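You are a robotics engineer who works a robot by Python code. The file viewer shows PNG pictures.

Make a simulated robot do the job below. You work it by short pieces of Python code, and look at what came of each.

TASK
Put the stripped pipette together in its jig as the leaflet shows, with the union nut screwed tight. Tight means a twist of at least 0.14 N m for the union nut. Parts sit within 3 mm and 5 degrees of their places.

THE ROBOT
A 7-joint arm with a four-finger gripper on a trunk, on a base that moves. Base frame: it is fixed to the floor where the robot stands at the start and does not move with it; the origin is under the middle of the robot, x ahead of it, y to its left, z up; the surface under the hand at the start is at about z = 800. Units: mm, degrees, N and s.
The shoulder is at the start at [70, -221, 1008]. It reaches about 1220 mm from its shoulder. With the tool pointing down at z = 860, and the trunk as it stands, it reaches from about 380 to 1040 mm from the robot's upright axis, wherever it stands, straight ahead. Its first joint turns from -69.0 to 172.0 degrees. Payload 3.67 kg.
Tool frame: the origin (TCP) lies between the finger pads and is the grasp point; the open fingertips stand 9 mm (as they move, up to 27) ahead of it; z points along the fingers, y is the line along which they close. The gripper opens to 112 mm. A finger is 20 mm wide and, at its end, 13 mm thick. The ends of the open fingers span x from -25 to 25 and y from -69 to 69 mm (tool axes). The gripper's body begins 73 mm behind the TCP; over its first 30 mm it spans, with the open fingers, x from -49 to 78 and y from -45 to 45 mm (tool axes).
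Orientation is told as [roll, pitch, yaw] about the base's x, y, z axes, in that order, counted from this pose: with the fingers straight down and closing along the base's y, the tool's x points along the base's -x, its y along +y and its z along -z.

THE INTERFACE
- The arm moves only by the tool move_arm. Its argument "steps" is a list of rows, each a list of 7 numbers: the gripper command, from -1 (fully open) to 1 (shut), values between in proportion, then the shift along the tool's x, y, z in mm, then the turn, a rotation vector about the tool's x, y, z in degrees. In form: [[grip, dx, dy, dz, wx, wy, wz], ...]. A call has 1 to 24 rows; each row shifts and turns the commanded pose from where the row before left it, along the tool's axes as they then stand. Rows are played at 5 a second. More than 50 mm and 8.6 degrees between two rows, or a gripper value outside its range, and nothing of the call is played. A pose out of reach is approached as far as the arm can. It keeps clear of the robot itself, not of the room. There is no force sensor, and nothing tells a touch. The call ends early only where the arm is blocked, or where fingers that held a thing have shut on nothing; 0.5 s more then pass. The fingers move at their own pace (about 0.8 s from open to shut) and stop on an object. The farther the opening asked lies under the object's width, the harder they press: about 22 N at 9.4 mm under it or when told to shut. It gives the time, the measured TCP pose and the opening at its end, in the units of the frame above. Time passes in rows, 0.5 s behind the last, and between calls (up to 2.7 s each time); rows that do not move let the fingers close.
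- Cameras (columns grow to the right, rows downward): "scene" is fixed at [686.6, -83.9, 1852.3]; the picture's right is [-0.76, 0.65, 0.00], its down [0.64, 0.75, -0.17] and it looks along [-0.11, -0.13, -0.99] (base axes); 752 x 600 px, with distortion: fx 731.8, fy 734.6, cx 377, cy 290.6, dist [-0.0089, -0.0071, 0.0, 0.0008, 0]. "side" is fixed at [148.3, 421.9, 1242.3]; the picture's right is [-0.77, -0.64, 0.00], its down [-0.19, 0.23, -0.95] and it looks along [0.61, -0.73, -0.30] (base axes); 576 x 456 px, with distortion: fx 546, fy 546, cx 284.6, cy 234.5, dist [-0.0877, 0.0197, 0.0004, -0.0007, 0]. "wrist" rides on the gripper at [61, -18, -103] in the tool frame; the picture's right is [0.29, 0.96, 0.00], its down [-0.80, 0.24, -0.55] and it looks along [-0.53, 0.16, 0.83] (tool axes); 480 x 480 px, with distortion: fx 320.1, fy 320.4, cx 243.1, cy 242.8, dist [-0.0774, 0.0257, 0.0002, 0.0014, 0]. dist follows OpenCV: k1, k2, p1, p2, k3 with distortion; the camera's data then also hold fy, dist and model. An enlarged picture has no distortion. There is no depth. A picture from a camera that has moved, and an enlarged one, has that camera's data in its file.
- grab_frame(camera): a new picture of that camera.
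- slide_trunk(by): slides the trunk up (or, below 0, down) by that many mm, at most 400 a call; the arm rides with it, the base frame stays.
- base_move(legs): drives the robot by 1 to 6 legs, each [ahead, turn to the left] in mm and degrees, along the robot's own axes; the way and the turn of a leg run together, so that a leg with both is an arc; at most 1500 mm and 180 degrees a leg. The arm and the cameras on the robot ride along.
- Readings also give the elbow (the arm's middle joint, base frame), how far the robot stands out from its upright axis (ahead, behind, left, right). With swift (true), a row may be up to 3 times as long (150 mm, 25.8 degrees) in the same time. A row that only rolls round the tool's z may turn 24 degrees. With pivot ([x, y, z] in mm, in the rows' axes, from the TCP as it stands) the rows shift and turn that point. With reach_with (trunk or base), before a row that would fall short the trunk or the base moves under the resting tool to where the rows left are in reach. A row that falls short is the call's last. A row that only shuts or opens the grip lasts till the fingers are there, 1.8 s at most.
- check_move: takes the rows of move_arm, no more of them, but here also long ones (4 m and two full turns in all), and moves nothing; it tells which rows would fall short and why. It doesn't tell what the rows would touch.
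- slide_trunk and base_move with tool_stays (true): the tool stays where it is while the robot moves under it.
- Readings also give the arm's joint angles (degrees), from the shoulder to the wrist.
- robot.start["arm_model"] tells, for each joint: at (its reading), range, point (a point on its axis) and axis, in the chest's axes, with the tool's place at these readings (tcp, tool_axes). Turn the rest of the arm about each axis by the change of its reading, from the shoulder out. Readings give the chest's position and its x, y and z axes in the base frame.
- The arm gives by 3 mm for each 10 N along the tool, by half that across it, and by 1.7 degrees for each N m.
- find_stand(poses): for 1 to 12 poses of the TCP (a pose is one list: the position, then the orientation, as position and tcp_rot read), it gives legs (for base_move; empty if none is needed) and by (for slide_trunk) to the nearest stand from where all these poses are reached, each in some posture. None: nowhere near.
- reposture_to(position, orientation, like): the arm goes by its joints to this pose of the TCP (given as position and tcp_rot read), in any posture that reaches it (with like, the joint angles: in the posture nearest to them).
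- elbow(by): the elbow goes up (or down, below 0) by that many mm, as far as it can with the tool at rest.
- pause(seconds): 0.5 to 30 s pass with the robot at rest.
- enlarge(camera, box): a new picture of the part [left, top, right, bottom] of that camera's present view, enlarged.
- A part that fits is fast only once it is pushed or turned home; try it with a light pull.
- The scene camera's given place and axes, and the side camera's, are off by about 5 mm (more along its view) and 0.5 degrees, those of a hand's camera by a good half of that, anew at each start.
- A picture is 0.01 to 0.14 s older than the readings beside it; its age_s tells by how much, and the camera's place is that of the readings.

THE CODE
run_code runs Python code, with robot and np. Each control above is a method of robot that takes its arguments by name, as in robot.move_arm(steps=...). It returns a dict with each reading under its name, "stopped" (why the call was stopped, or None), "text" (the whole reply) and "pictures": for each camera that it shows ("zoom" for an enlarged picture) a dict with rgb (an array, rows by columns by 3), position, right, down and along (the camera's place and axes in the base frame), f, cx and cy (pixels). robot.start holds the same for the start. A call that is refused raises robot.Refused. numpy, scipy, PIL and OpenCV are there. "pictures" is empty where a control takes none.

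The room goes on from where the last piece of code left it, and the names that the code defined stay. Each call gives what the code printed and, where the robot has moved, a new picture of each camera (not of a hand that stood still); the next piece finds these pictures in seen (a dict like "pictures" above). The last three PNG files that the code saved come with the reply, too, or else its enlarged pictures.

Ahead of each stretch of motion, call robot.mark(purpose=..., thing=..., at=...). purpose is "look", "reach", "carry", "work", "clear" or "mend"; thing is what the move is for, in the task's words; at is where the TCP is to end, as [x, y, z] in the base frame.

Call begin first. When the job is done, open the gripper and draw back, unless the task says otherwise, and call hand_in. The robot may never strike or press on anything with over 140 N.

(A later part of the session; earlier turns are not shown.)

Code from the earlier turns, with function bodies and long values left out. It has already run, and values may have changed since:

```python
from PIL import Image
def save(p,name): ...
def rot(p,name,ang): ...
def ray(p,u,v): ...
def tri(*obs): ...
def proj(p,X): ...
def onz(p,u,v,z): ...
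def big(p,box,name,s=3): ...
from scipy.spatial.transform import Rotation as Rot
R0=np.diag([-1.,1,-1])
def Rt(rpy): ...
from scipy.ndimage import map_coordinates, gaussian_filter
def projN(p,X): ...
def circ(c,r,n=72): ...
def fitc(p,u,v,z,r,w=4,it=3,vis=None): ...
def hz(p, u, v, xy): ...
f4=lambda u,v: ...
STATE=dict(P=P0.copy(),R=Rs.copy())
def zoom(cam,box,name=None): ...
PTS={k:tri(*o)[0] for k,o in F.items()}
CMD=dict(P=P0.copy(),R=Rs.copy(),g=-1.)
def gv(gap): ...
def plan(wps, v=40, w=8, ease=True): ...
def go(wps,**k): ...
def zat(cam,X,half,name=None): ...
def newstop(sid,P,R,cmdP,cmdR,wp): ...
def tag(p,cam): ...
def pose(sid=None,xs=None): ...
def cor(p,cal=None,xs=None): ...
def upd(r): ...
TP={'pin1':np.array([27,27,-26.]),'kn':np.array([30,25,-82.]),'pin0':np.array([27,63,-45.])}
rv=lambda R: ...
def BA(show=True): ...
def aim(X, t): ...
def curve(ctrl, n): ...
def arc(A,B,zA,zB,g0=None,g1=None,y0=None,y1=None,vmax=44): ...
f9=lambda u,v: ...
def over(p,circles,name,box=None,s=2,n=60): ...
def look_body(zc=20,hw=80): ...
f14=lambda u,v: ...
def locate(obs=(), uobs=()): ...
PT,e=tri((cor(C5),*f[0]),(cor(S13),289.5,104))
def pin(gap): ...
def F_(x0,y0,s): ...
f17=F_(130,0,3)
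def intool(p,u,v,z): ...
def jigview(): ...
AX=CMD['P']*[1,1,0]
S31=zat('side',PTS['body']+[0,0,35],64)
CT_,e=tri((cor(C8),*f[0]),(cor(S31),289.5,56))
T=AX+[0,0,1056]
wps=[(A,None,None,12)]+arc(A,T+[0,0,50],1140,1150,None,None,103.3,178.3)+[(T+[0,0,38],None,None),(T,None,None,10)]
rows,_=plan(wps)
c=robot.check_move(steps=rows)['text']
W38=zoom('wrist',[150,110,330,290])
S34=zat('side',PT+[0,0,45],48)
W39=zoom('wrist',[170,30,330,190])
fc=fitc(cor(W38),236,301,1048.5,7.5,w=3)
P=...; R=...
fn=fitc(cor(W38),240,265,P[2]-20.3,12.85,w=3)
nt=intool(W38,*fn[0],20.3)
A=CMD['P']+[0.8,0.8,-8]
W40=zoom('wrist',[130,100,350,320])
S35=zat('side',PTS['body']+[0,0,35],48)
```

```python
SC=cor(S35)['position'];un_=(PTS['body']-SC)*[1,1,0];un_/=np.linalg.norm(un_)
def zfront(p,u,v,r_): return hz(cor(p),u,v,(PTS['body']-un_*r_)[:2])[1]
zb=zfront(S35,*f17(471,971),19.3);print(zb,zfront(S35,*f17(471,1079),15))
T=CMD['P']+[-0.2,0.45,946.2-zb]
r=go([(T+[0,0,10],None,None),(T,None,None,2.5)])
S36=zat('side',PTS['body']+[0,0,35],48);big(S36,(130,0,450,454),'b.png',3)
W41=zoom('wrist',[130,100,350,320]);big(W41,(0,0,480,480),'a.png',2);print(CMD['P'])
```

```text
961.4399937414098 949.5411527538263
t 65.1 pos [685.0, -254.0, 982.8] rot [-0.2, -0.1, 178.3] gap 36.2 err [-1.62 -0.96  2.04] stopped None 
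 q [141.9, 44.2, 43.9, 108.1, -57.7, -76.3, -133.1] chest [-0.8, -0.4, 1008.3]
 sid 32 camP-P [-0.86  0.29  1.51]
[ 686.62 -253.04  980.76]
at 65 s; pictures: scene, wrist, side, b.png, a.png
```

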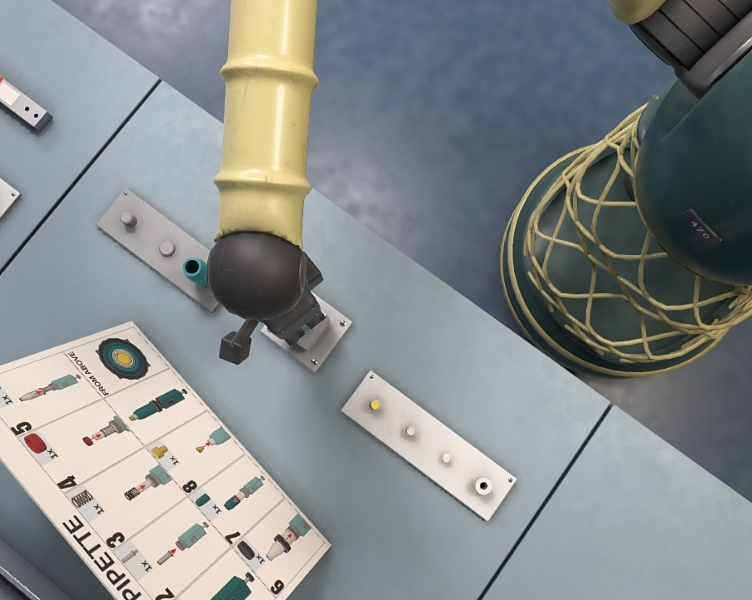

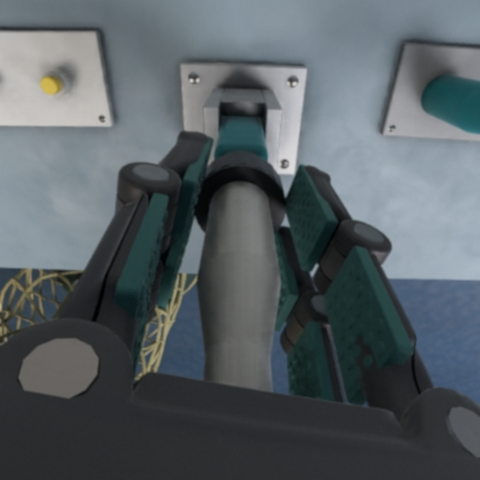

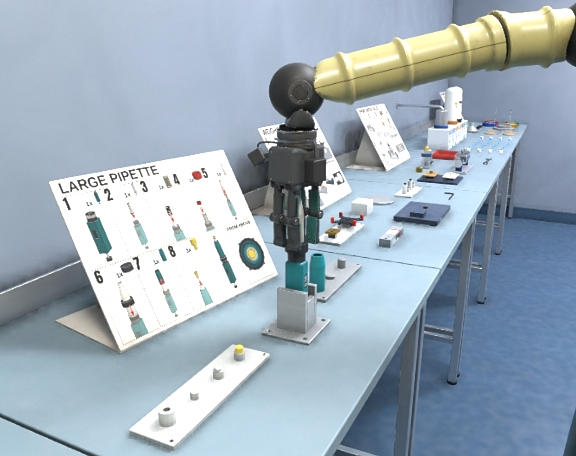

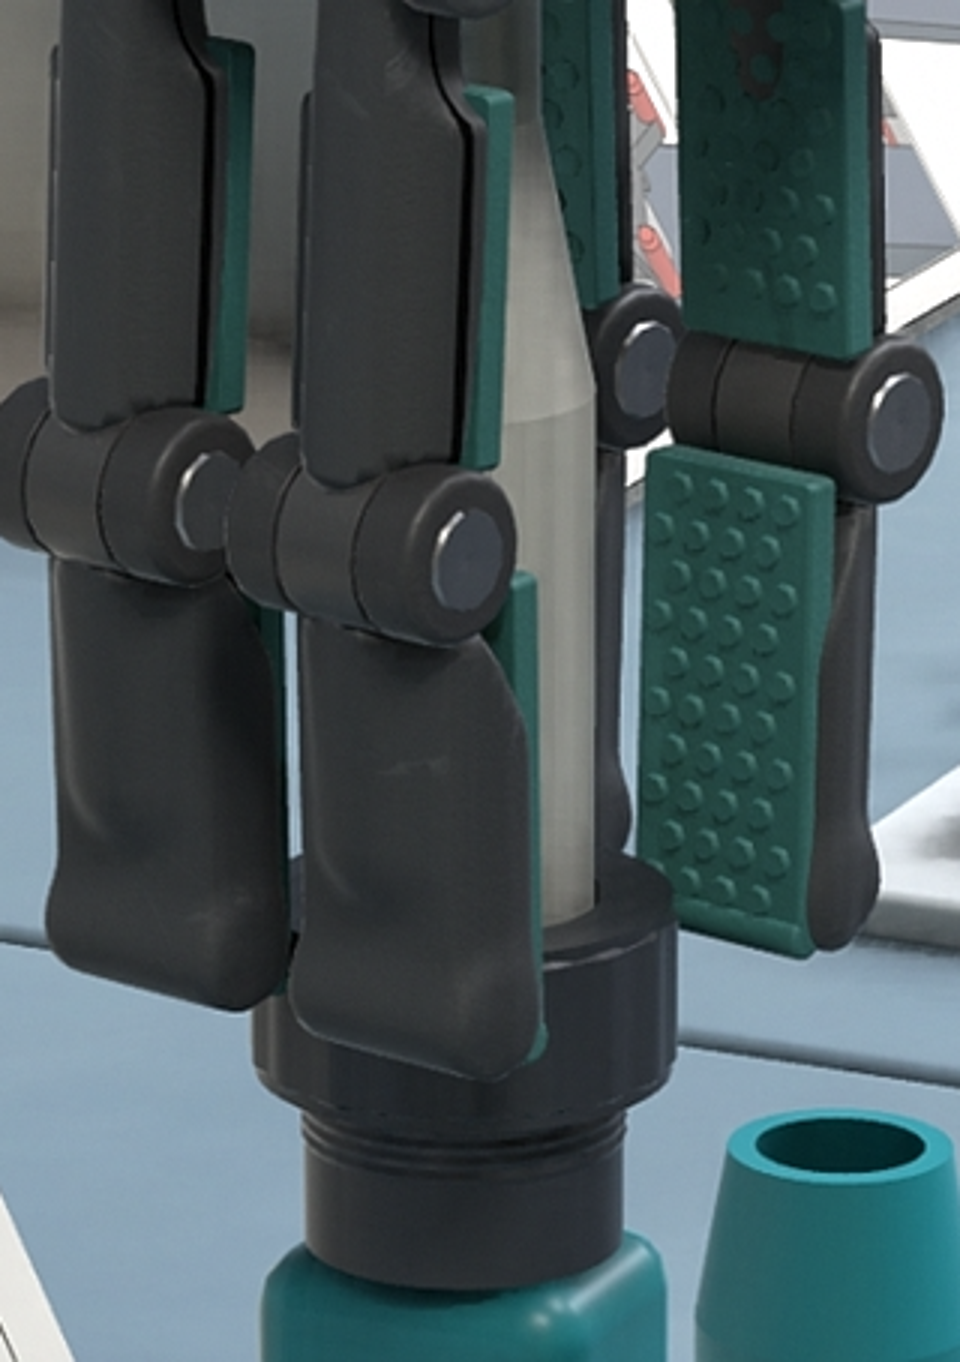

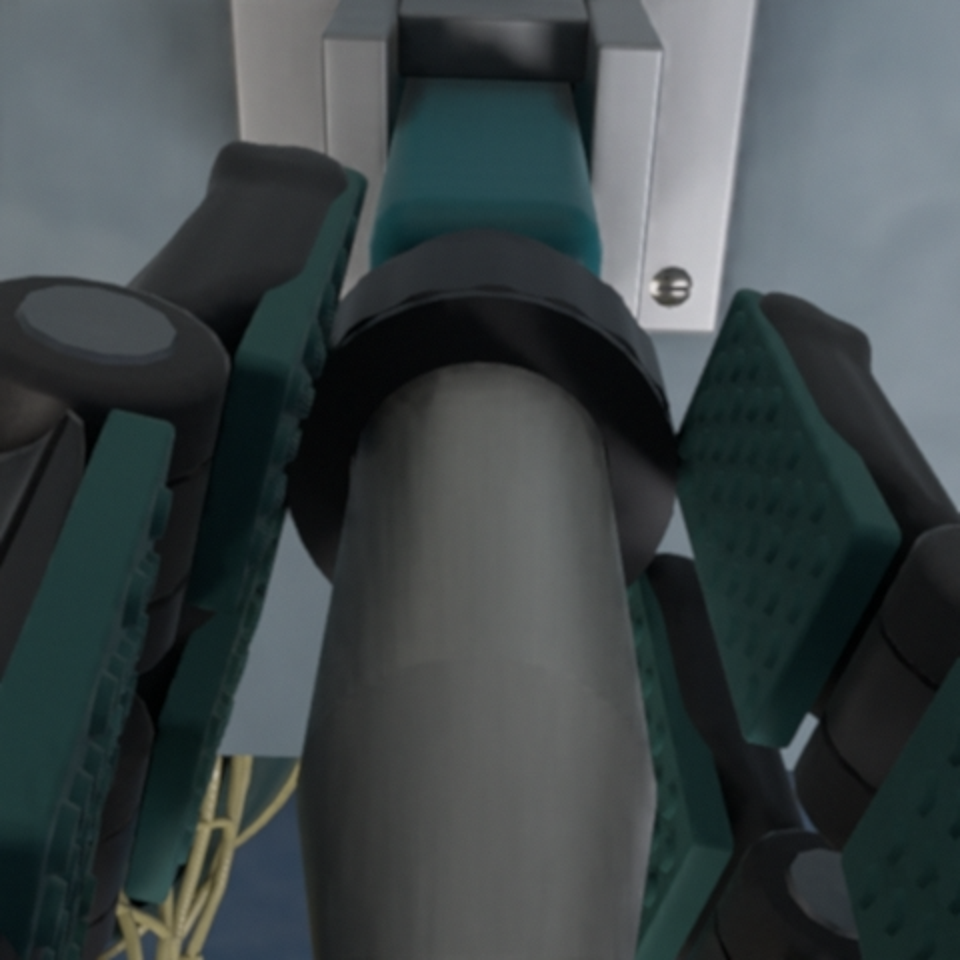

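```python
print(zfront(S36,*f17(465,1127),19.3),zfront(S36,*f17(465,1291),15),zfront(S31,288,382.3,15),zfront(S31,288,330,15))
T=CMD['P']+[-0.8,-0.35,-3.8]
r=go([(T,None,None,2)])
S37=zat('side',PTS['body']+[0,0,35],48);big(S37,(130,0,450,454),'b.png',3)
W42=zoom('wrist',[130,100,350,320]);big(W42,(0,0,480,480),'a.png',2);print(CMD['P'])
```

```text
946.3626470216676 928.7680622171372 928.5982585490499 949.0569210017848
t 65.9 pos [683.7, -253.8, 982.2] rot [-0.2, 0.3, 178.3] gap 36.2 err [-2.12 -0.41  5.24] stopped None 
 q [142.0, 44.3, 43.8, 108.3, -57.9, -76.1, -133.0] chest [0.1, 0.2, 1006.9]
 sid 33 camP-P [-0.19  0.94  1.07]
[ 685.82 -253.39  976.96]
at 66 s; pictures: scene, wrist, side, b.png, a.png
```

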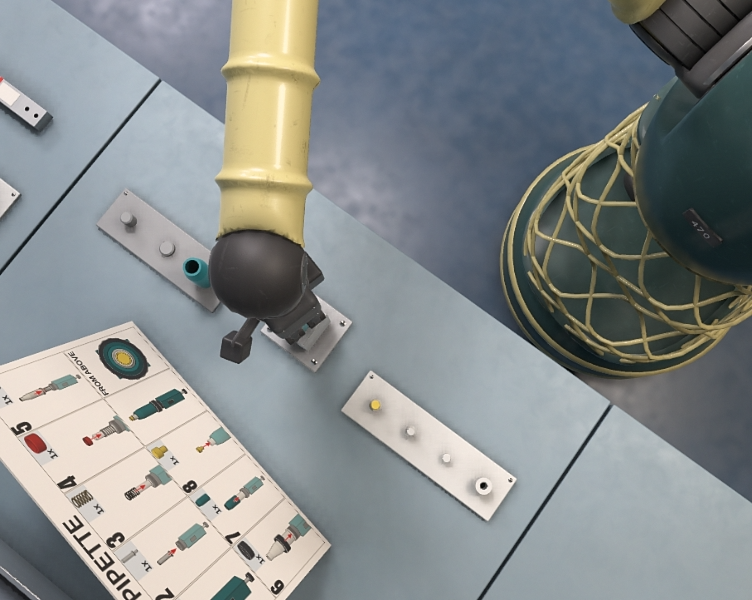

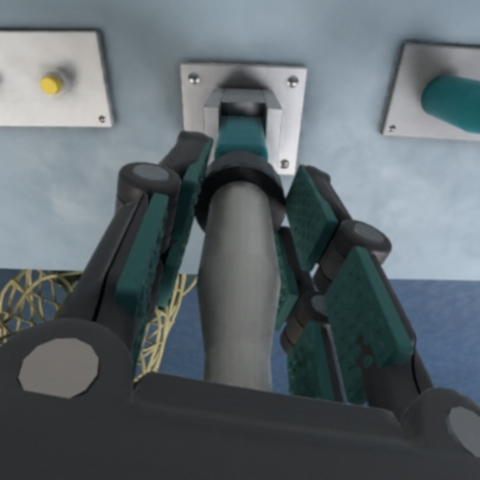

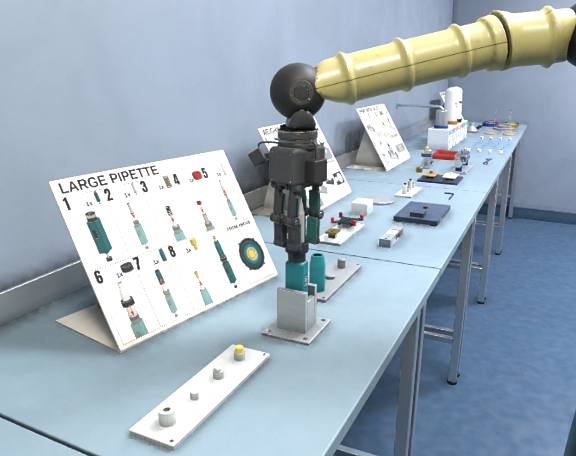

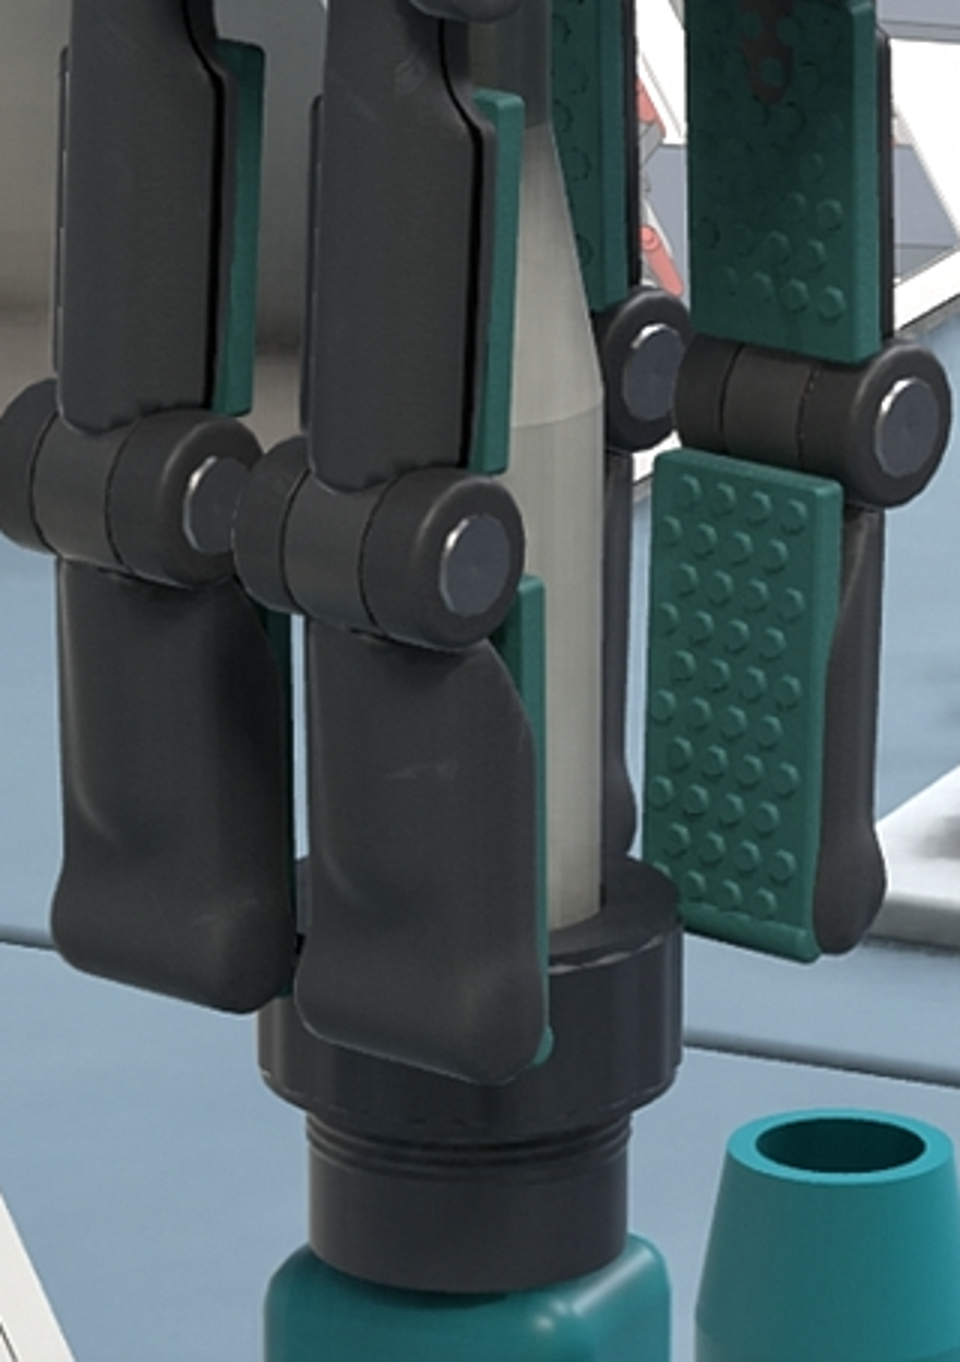

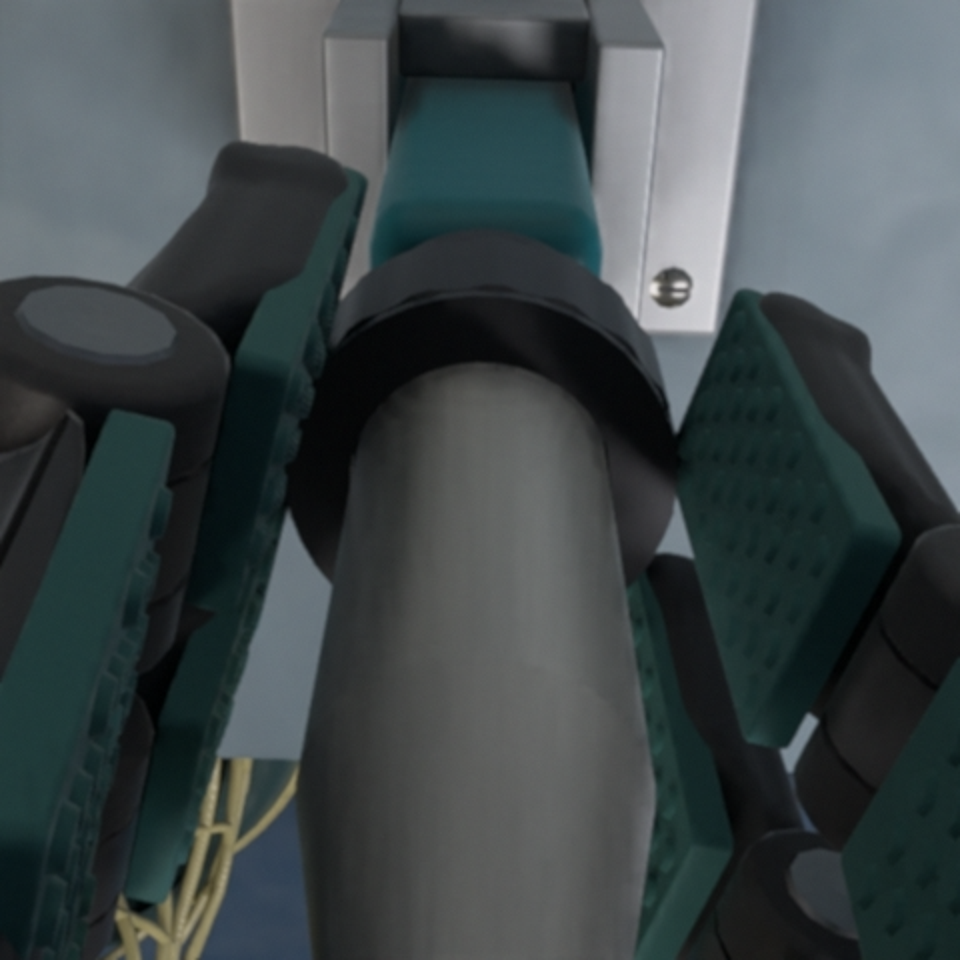

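```python
def yaw(R): return Rot.from_matrix(R@R0.T).as_euler('xyz',degrees=True)[2]
def raw(rows):
    r=robot.move_arm(steps=[[float(a) for a in x] for x in rows])
    for x in rows:
        CMD['P']=CMD['P']+CMD['R']@np.array(x[1:4],float);CMD['R']=CMD['R']@Rot.from_rotvec(np.radians(x[4:7])).as_matrix();CMD['g']=x[0]
    upd(r);print(' cmd',CMD['P'],yaw(CMD['R']));return r
def roll(a,g,m=24):
    n=int(np.ceil(abs(a)/m-1e-9));return [[g,0,0,0,0,0,a/n]]*n
def nutview():
    S=zat('side',PTS['body']+[0,0,35],48);big(S,(130,150,450,454),'b.png',3)
    W=zoom('wrist',[130,50,350,270]);big(W,(0,0,480,480),'a.png',2);return W,S
robot.mark(purpose='work',thing='union nut',at=CMD['P'].tolist())
r=raw(roll(165,CMD['g'],21))
W43,S38=nutview()
```

```text
t 68.0 pos [685.7, -253.4, 981.5] rot [0.1, -0.3, 13.2] gap 36.2 err [-0.12 -0.01  4.54] stopped None 
 q [157.0, 21.1, 14.0, 108.3, -30.0, -56.1, 9.9] chest [0.3, -0.0, 1006.7]
 sid 34 camP-P [-1.55  0.28  1.46]
 cmd [ 685.82 -253.39  976.96] 13.300000000000017
at 68 s; pictures: scene, wrist, side, b.png, a.png
```

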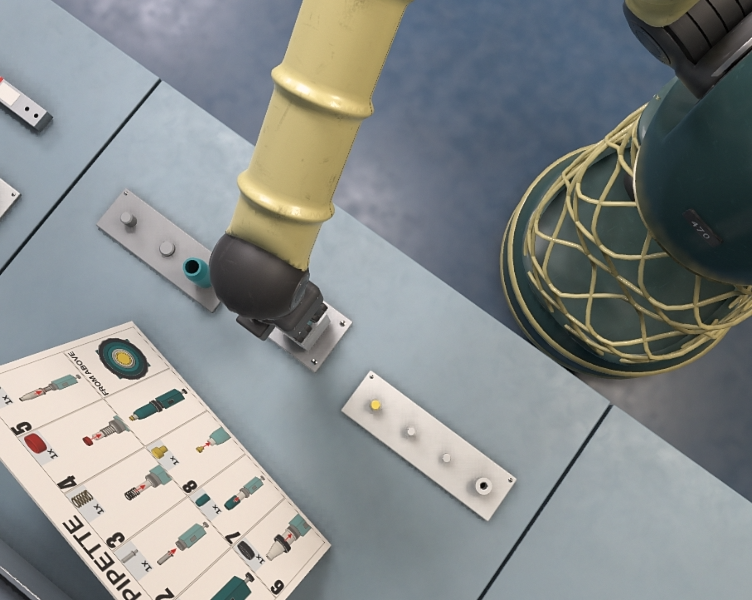

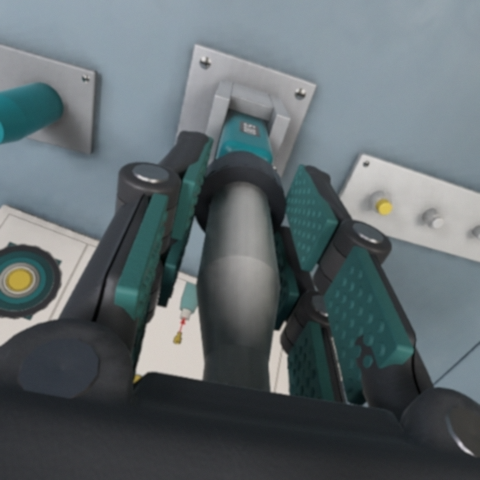

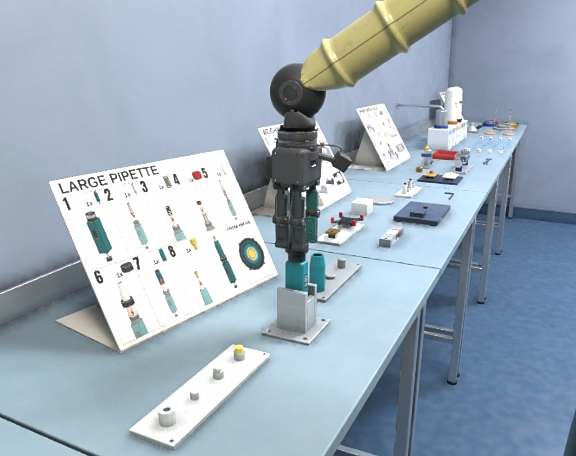

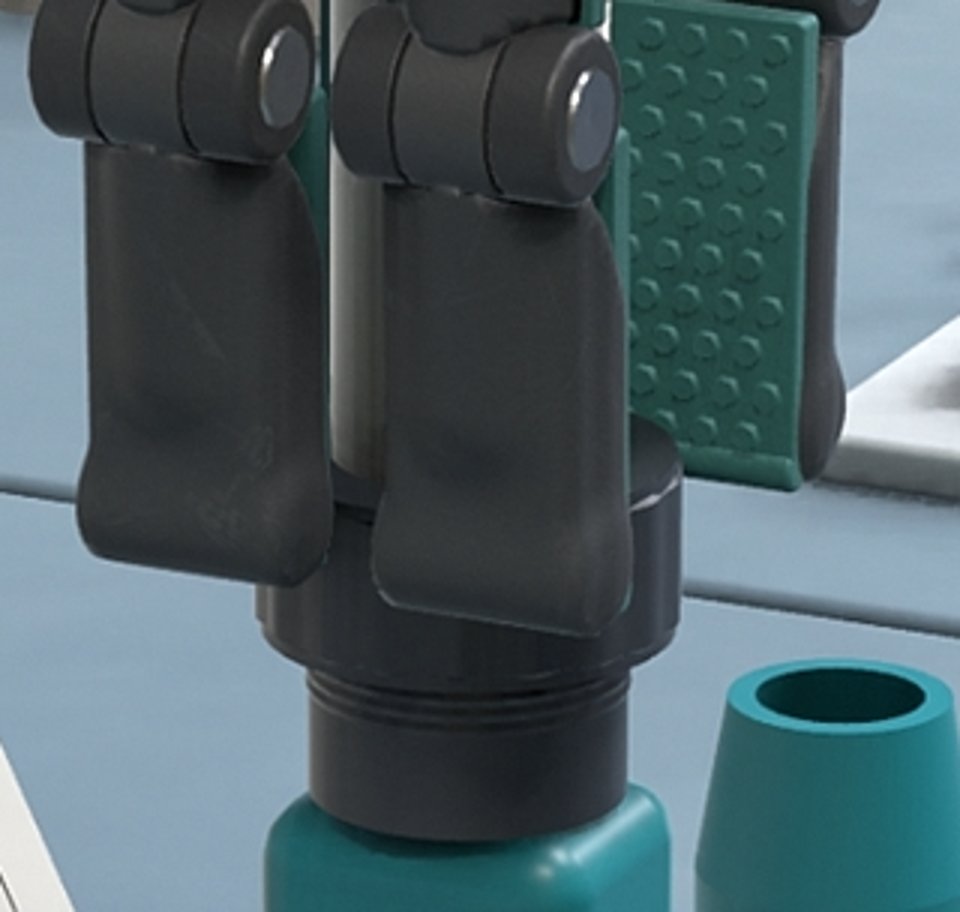

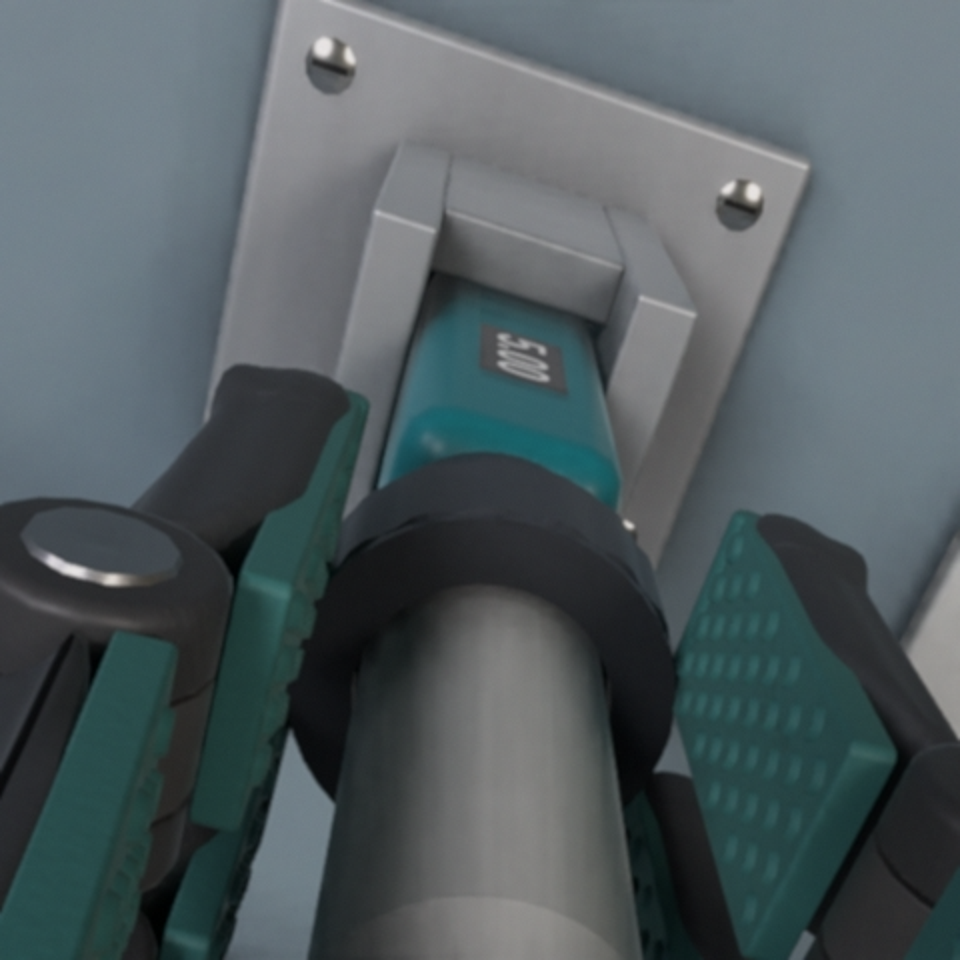

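```python
def edge_v(p,u,v0,v1,ch=None,sign=1):
    im=p['rgb'].astype(float);im=im.mean(2) if ch is None else im[...,ch]
    vs=np.arange(v0,v1,0.1);pr=np.mean([map_coordinates(gaussian_filter(im,0.7),[vs,vs*0+u+du],order=3) for du in(-.5,0,.5)],0);g=sign*np.gradient(pr);return vs[g.argmax()]
def edge_u(p,v,u0,u1,sign):
    im=gaussian_filter(p['rgb'].astype(float).mean(2),0.7);us=np.arange(u0,u1,0.1);pr=np.mean([map_coordinates(im,[us*0+v+dv,us],order=3) for dv in(-2,0,2)],0);return us[(sign*np.gradient(pr)).argmax()]
def nutz(p):
    uc=(edge_u(p,403,222,245,-1)+edge_u(p,403,330,352,1))/2
    vl=edge_v(p,uc-61,360,405);vr=edge_v(p,uc+61,360,405);vn=edge_v(p,uc+25,420,436,ch=1)
    return dict(uc=round(uc,1),vl=round(vl,1),vr=round(vr,1),vn=round(vn,1),h=round((vn-(vl+vr)/2)/3.38,2))
for p in(S36,S37,S38):print(nutz(p))
rows=roll(150,CMD['g'],22);print(robot.check_move(steps=rows)['text'])
r=raw(rows)
W44,S39=nutview();print(nutz(S39))
```

```text
{'uc': np.float64(284.4), 'vl': np.float64(365.9), 'vr': np.float64(365.5), 'vn': np.float64(430.2), 'h': np.float64(19.08)}
{'uc': np.float64(285.7), 'vl': np.float64(366.5), 'vr': np.float64(367.0), 'vn': np.float64(430.4), 'h': np.float64(18.83)}
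{'uc': np.float64(285.6), 'vl': np.float64(368.6), 'vr': np.float64(368.8), 'vn': np.float64(431.5), 'h': np.float64(18.58)}
every row is in reach
t 70.0 pos [684.5, -254.3, 979.5] rot [0.1, 0.2, -136.7] gap 36.2 err [-1.32 -0.91  2.54] stopped None 
 q [156.9, -12.8, -14.3, 108.4, 21.7, -53.2, 114.7] chest [0.1, 0.1, 1006.6]
 sid 35 camP-P [-0.61  1.1   2.73]
 cmd [ 685.82 -253.39  976.96] -136.69999999999993
{'uc': np.float64(285.7), 'vl': np.float64(370.6), 'vr': np.float64(371.3), 'vn': np.float64(430.1), 'h': np.float64(17.5)}
at 70 s; pictures: scene, wrist, side, b.png, a.png
```

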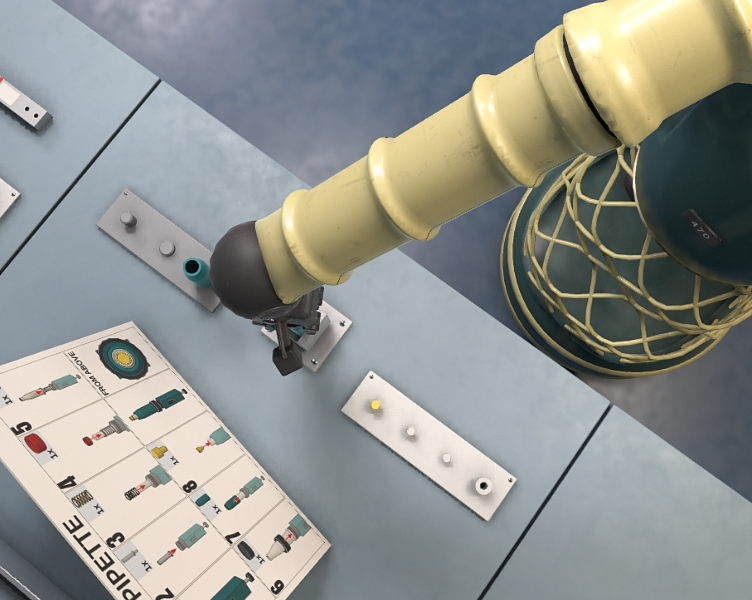

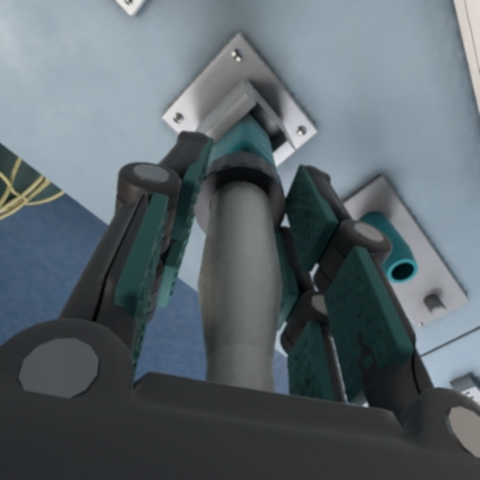

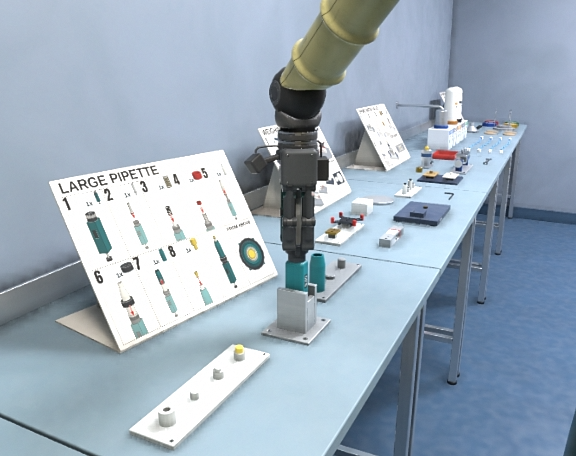

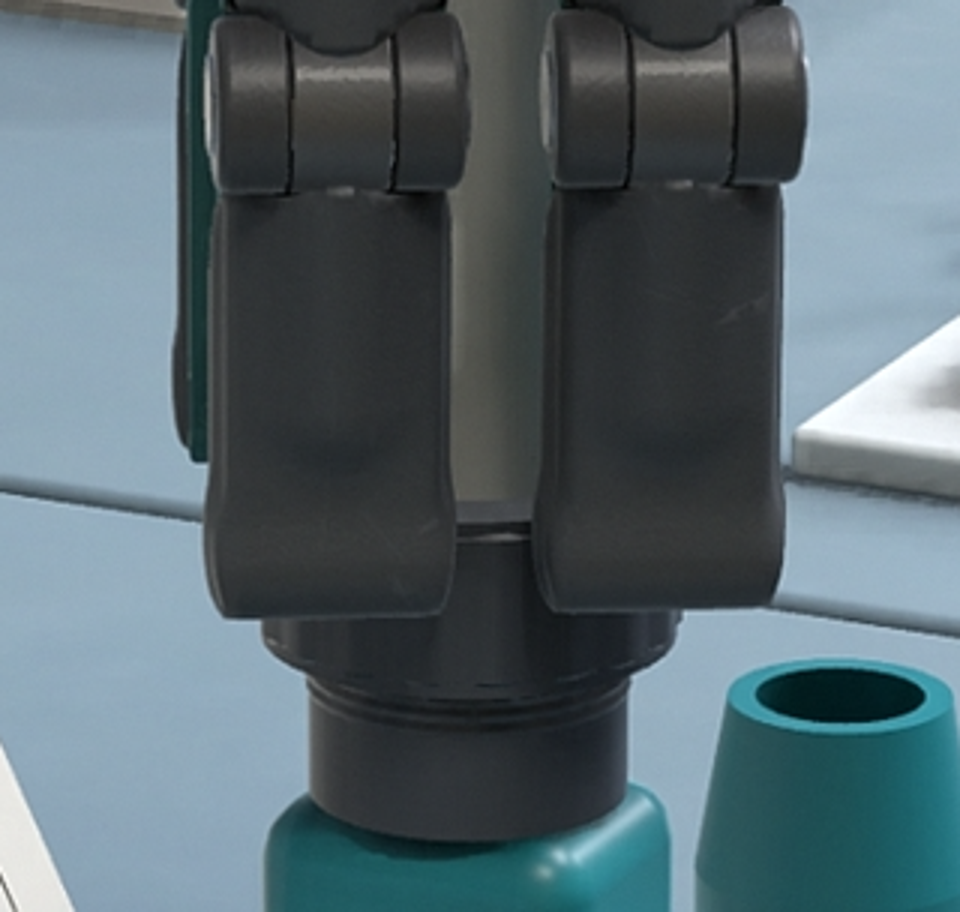

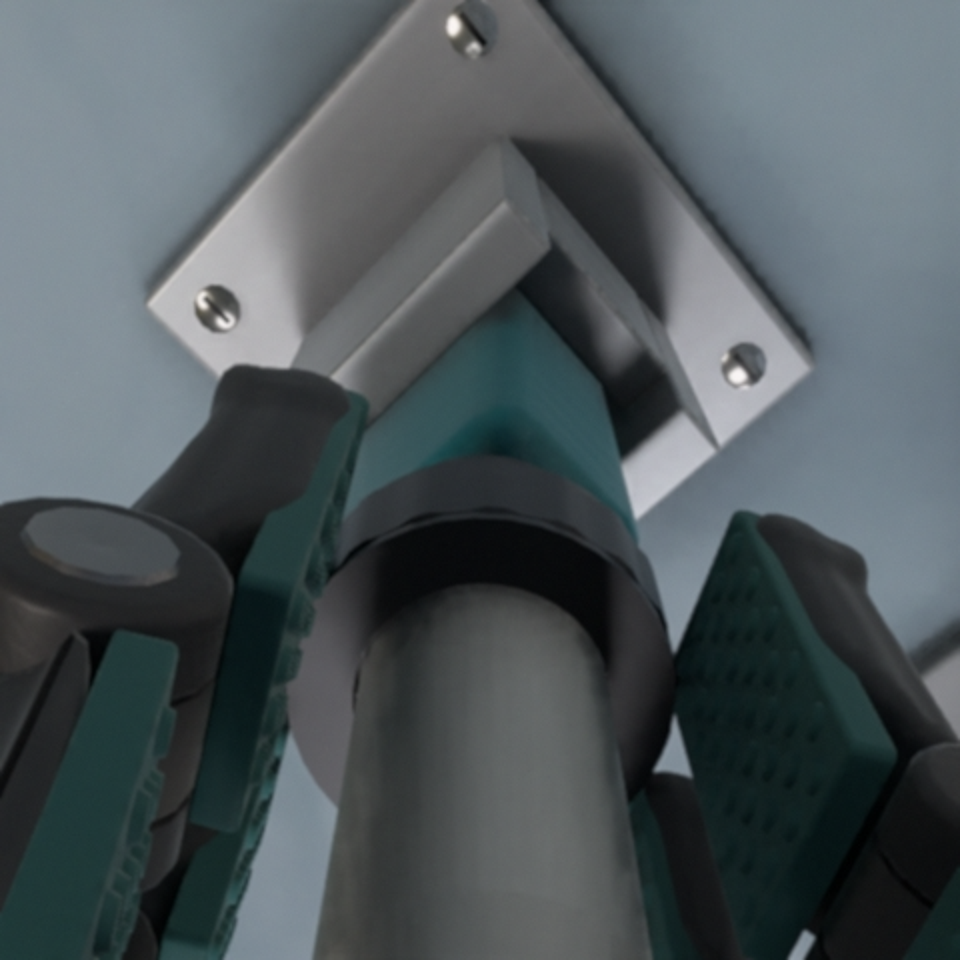

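```python
L2=zoom('scene',[100,355,225,455])
im=Image.fromarray(L2['rgb']).resize((752*3,599*3),Image.BICUBIC).rotate(-116.3,resample=Image.BICUBIC,center=(360*3,300*3))
im.crop((360*3-250,300*3-620,360*3+250,300*3+620)).save('a.png')
print(robot.check_move(steps=roll(48,CMD['g']))['text'])
print(robot.check_move(steps=roll(48,CMD['g'])+roll(-384,CMD['g']))['text'])
```

```text
every row is in reach
every row is in reach
at 70 s; pictures: scene, wrist, side, a.png
```

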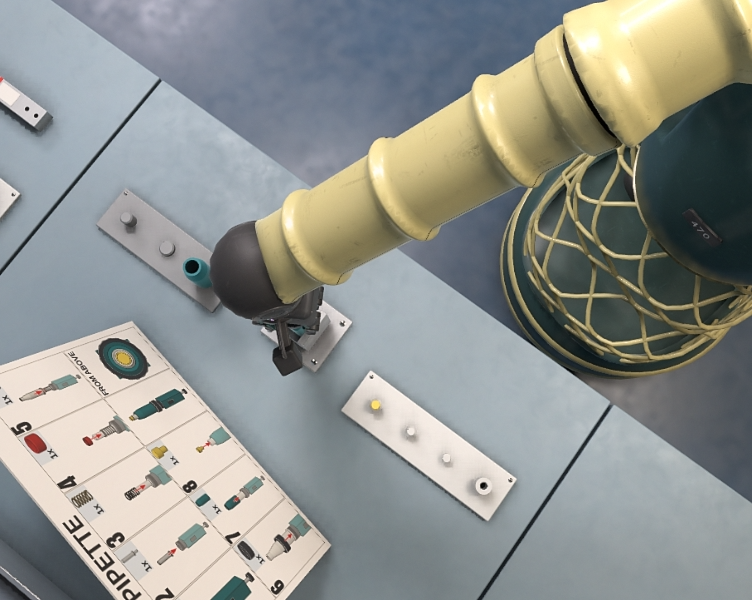

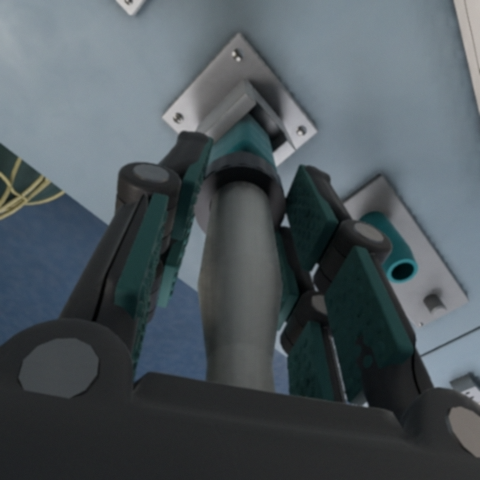

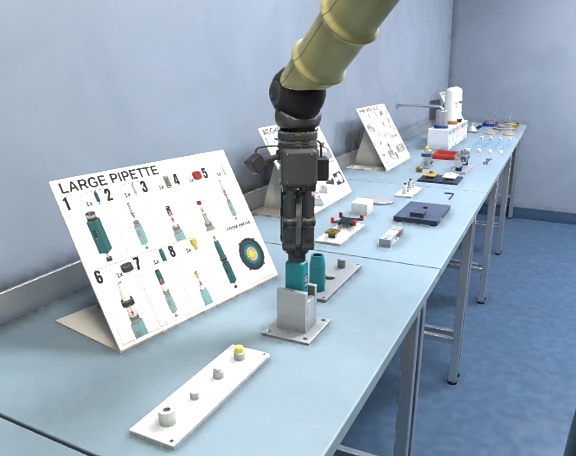

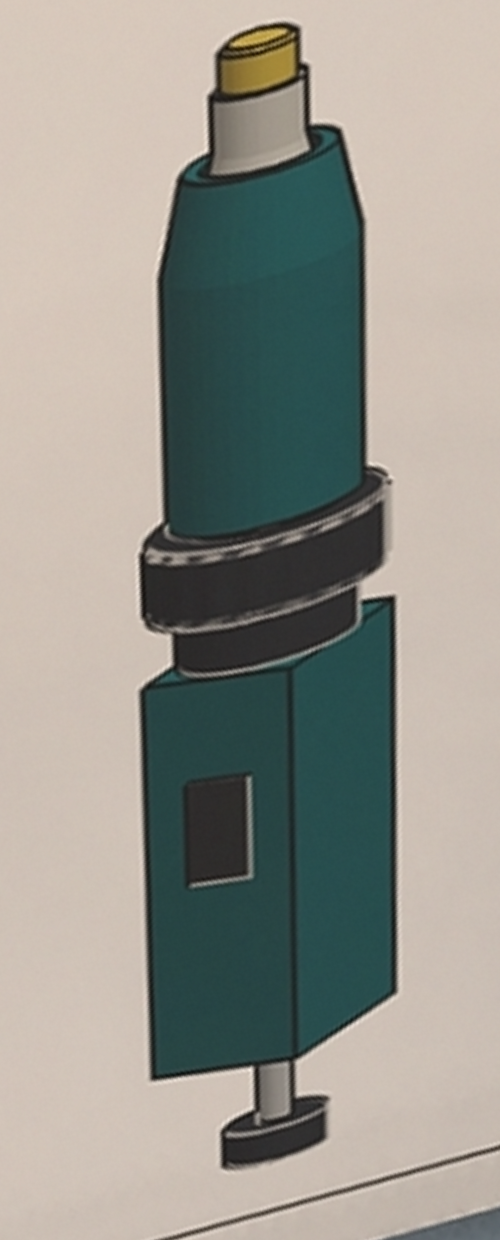

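```python
g=CMD['g'];GO=gv(50)
r=raw(roll(45,g)+[[GO,0,0,-2.0,0,0,0],[GO,0,0,0,0,0,0]]+roll(-375,GO))
W45,S40=nutview();print(nutz(S40))
```

```text
t 75.2 pos [683.6, -253.7, 979.8] rot [0.0, 0.0, -166.8] gap 49.4 err [-2.22 -0.31  0.84] stopped None 
 q [136.2, 47.8, 52.2, 108.4, -62.4, -81.1, -144.8] chest [-0.1, -0.6, 1007.6]
 sid 36 camP-P [ 0.55 -1.18  1.4 ]
 cmd [ 685.82 -253.39  978.96] -166.70000000000002
{'uc': np.float64(285.7), 'vl': np.float64(371.5), 'vr': np.float64(371.8), 'vn': np.float64(432.3), 'h': np.float64(17.94)}
at 75 s; pictures: scene, wrist, side, b.png, a.png
```

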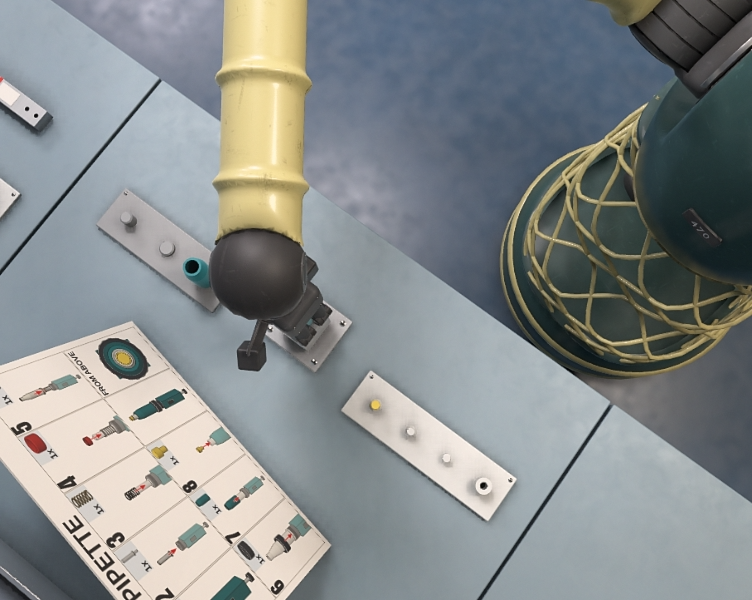

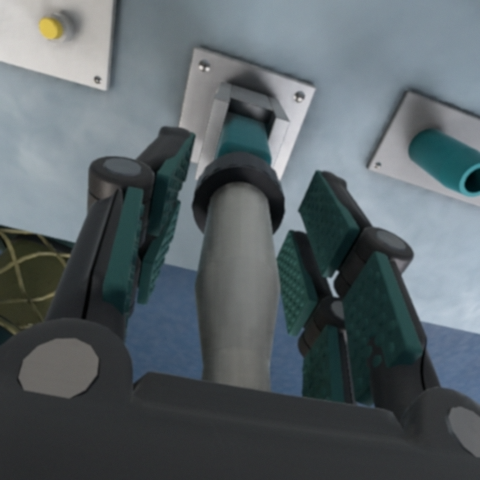

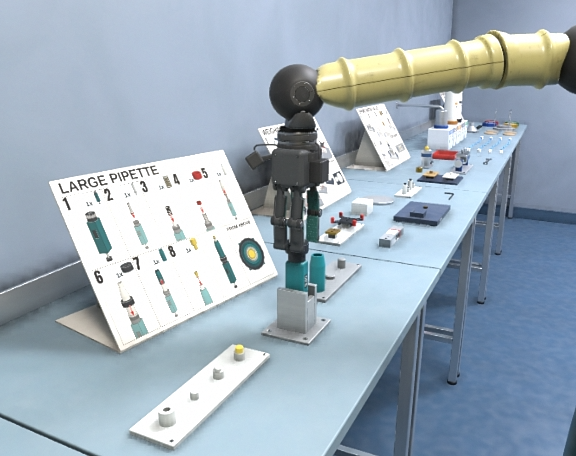

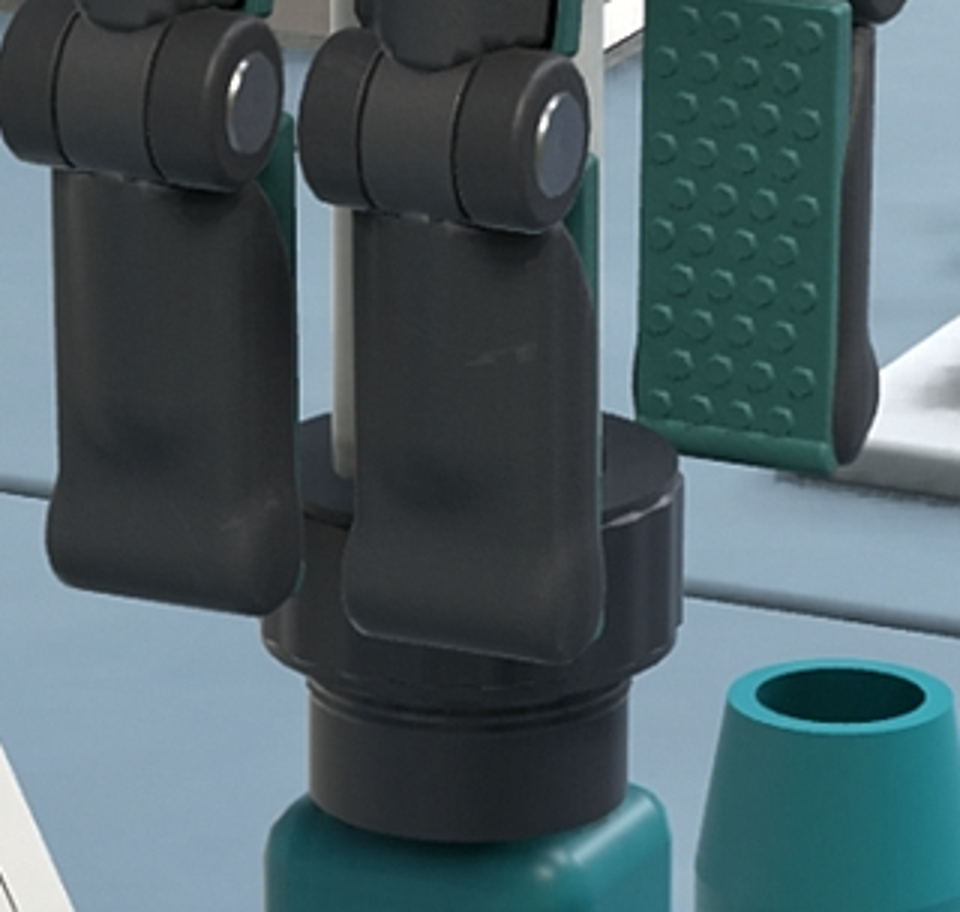

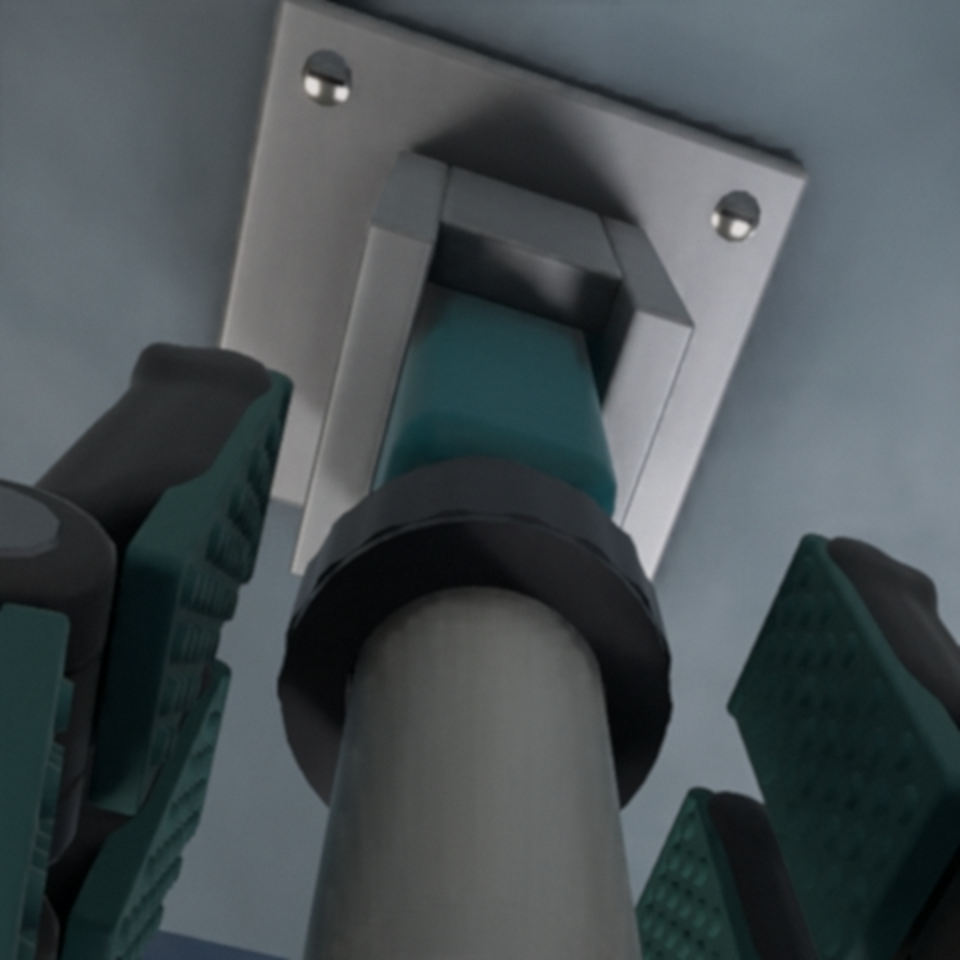

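```python
GC=gv(30)
r=raw([[GC,0,0,0,0,0,0],[GC,0,0,1.4,0,0,0]]+roll(375,GC))
W46,S41=nutview();print(nutz(S41))
```

```text
t 79.5 pos [685.4, -253.7, 979.5] rot [0.0, 0.2, 178.2] gap 36.5 err [-0.42 -0.31  1.94] stopped None 
 q [156.5, -13.6, -14.9, 108.4, 22.7, -53.3, 158.9] chest [0.5, -1.3, 1007.7]
 sid 37 camP-P [-0.67 -0.98  0.5 ]
 cmd [ 685.82 -253.39  977.56] 178.30000000000004
{'uc': np.float64(285.1), 'vl': np.float64(375.5), 'vr': np.float64(374.3), 'vn': np.float64(429.5), 'h': np.float64(16.15)}
at 80 s; pictures: scene, wrist, side, b.png, a.png
```

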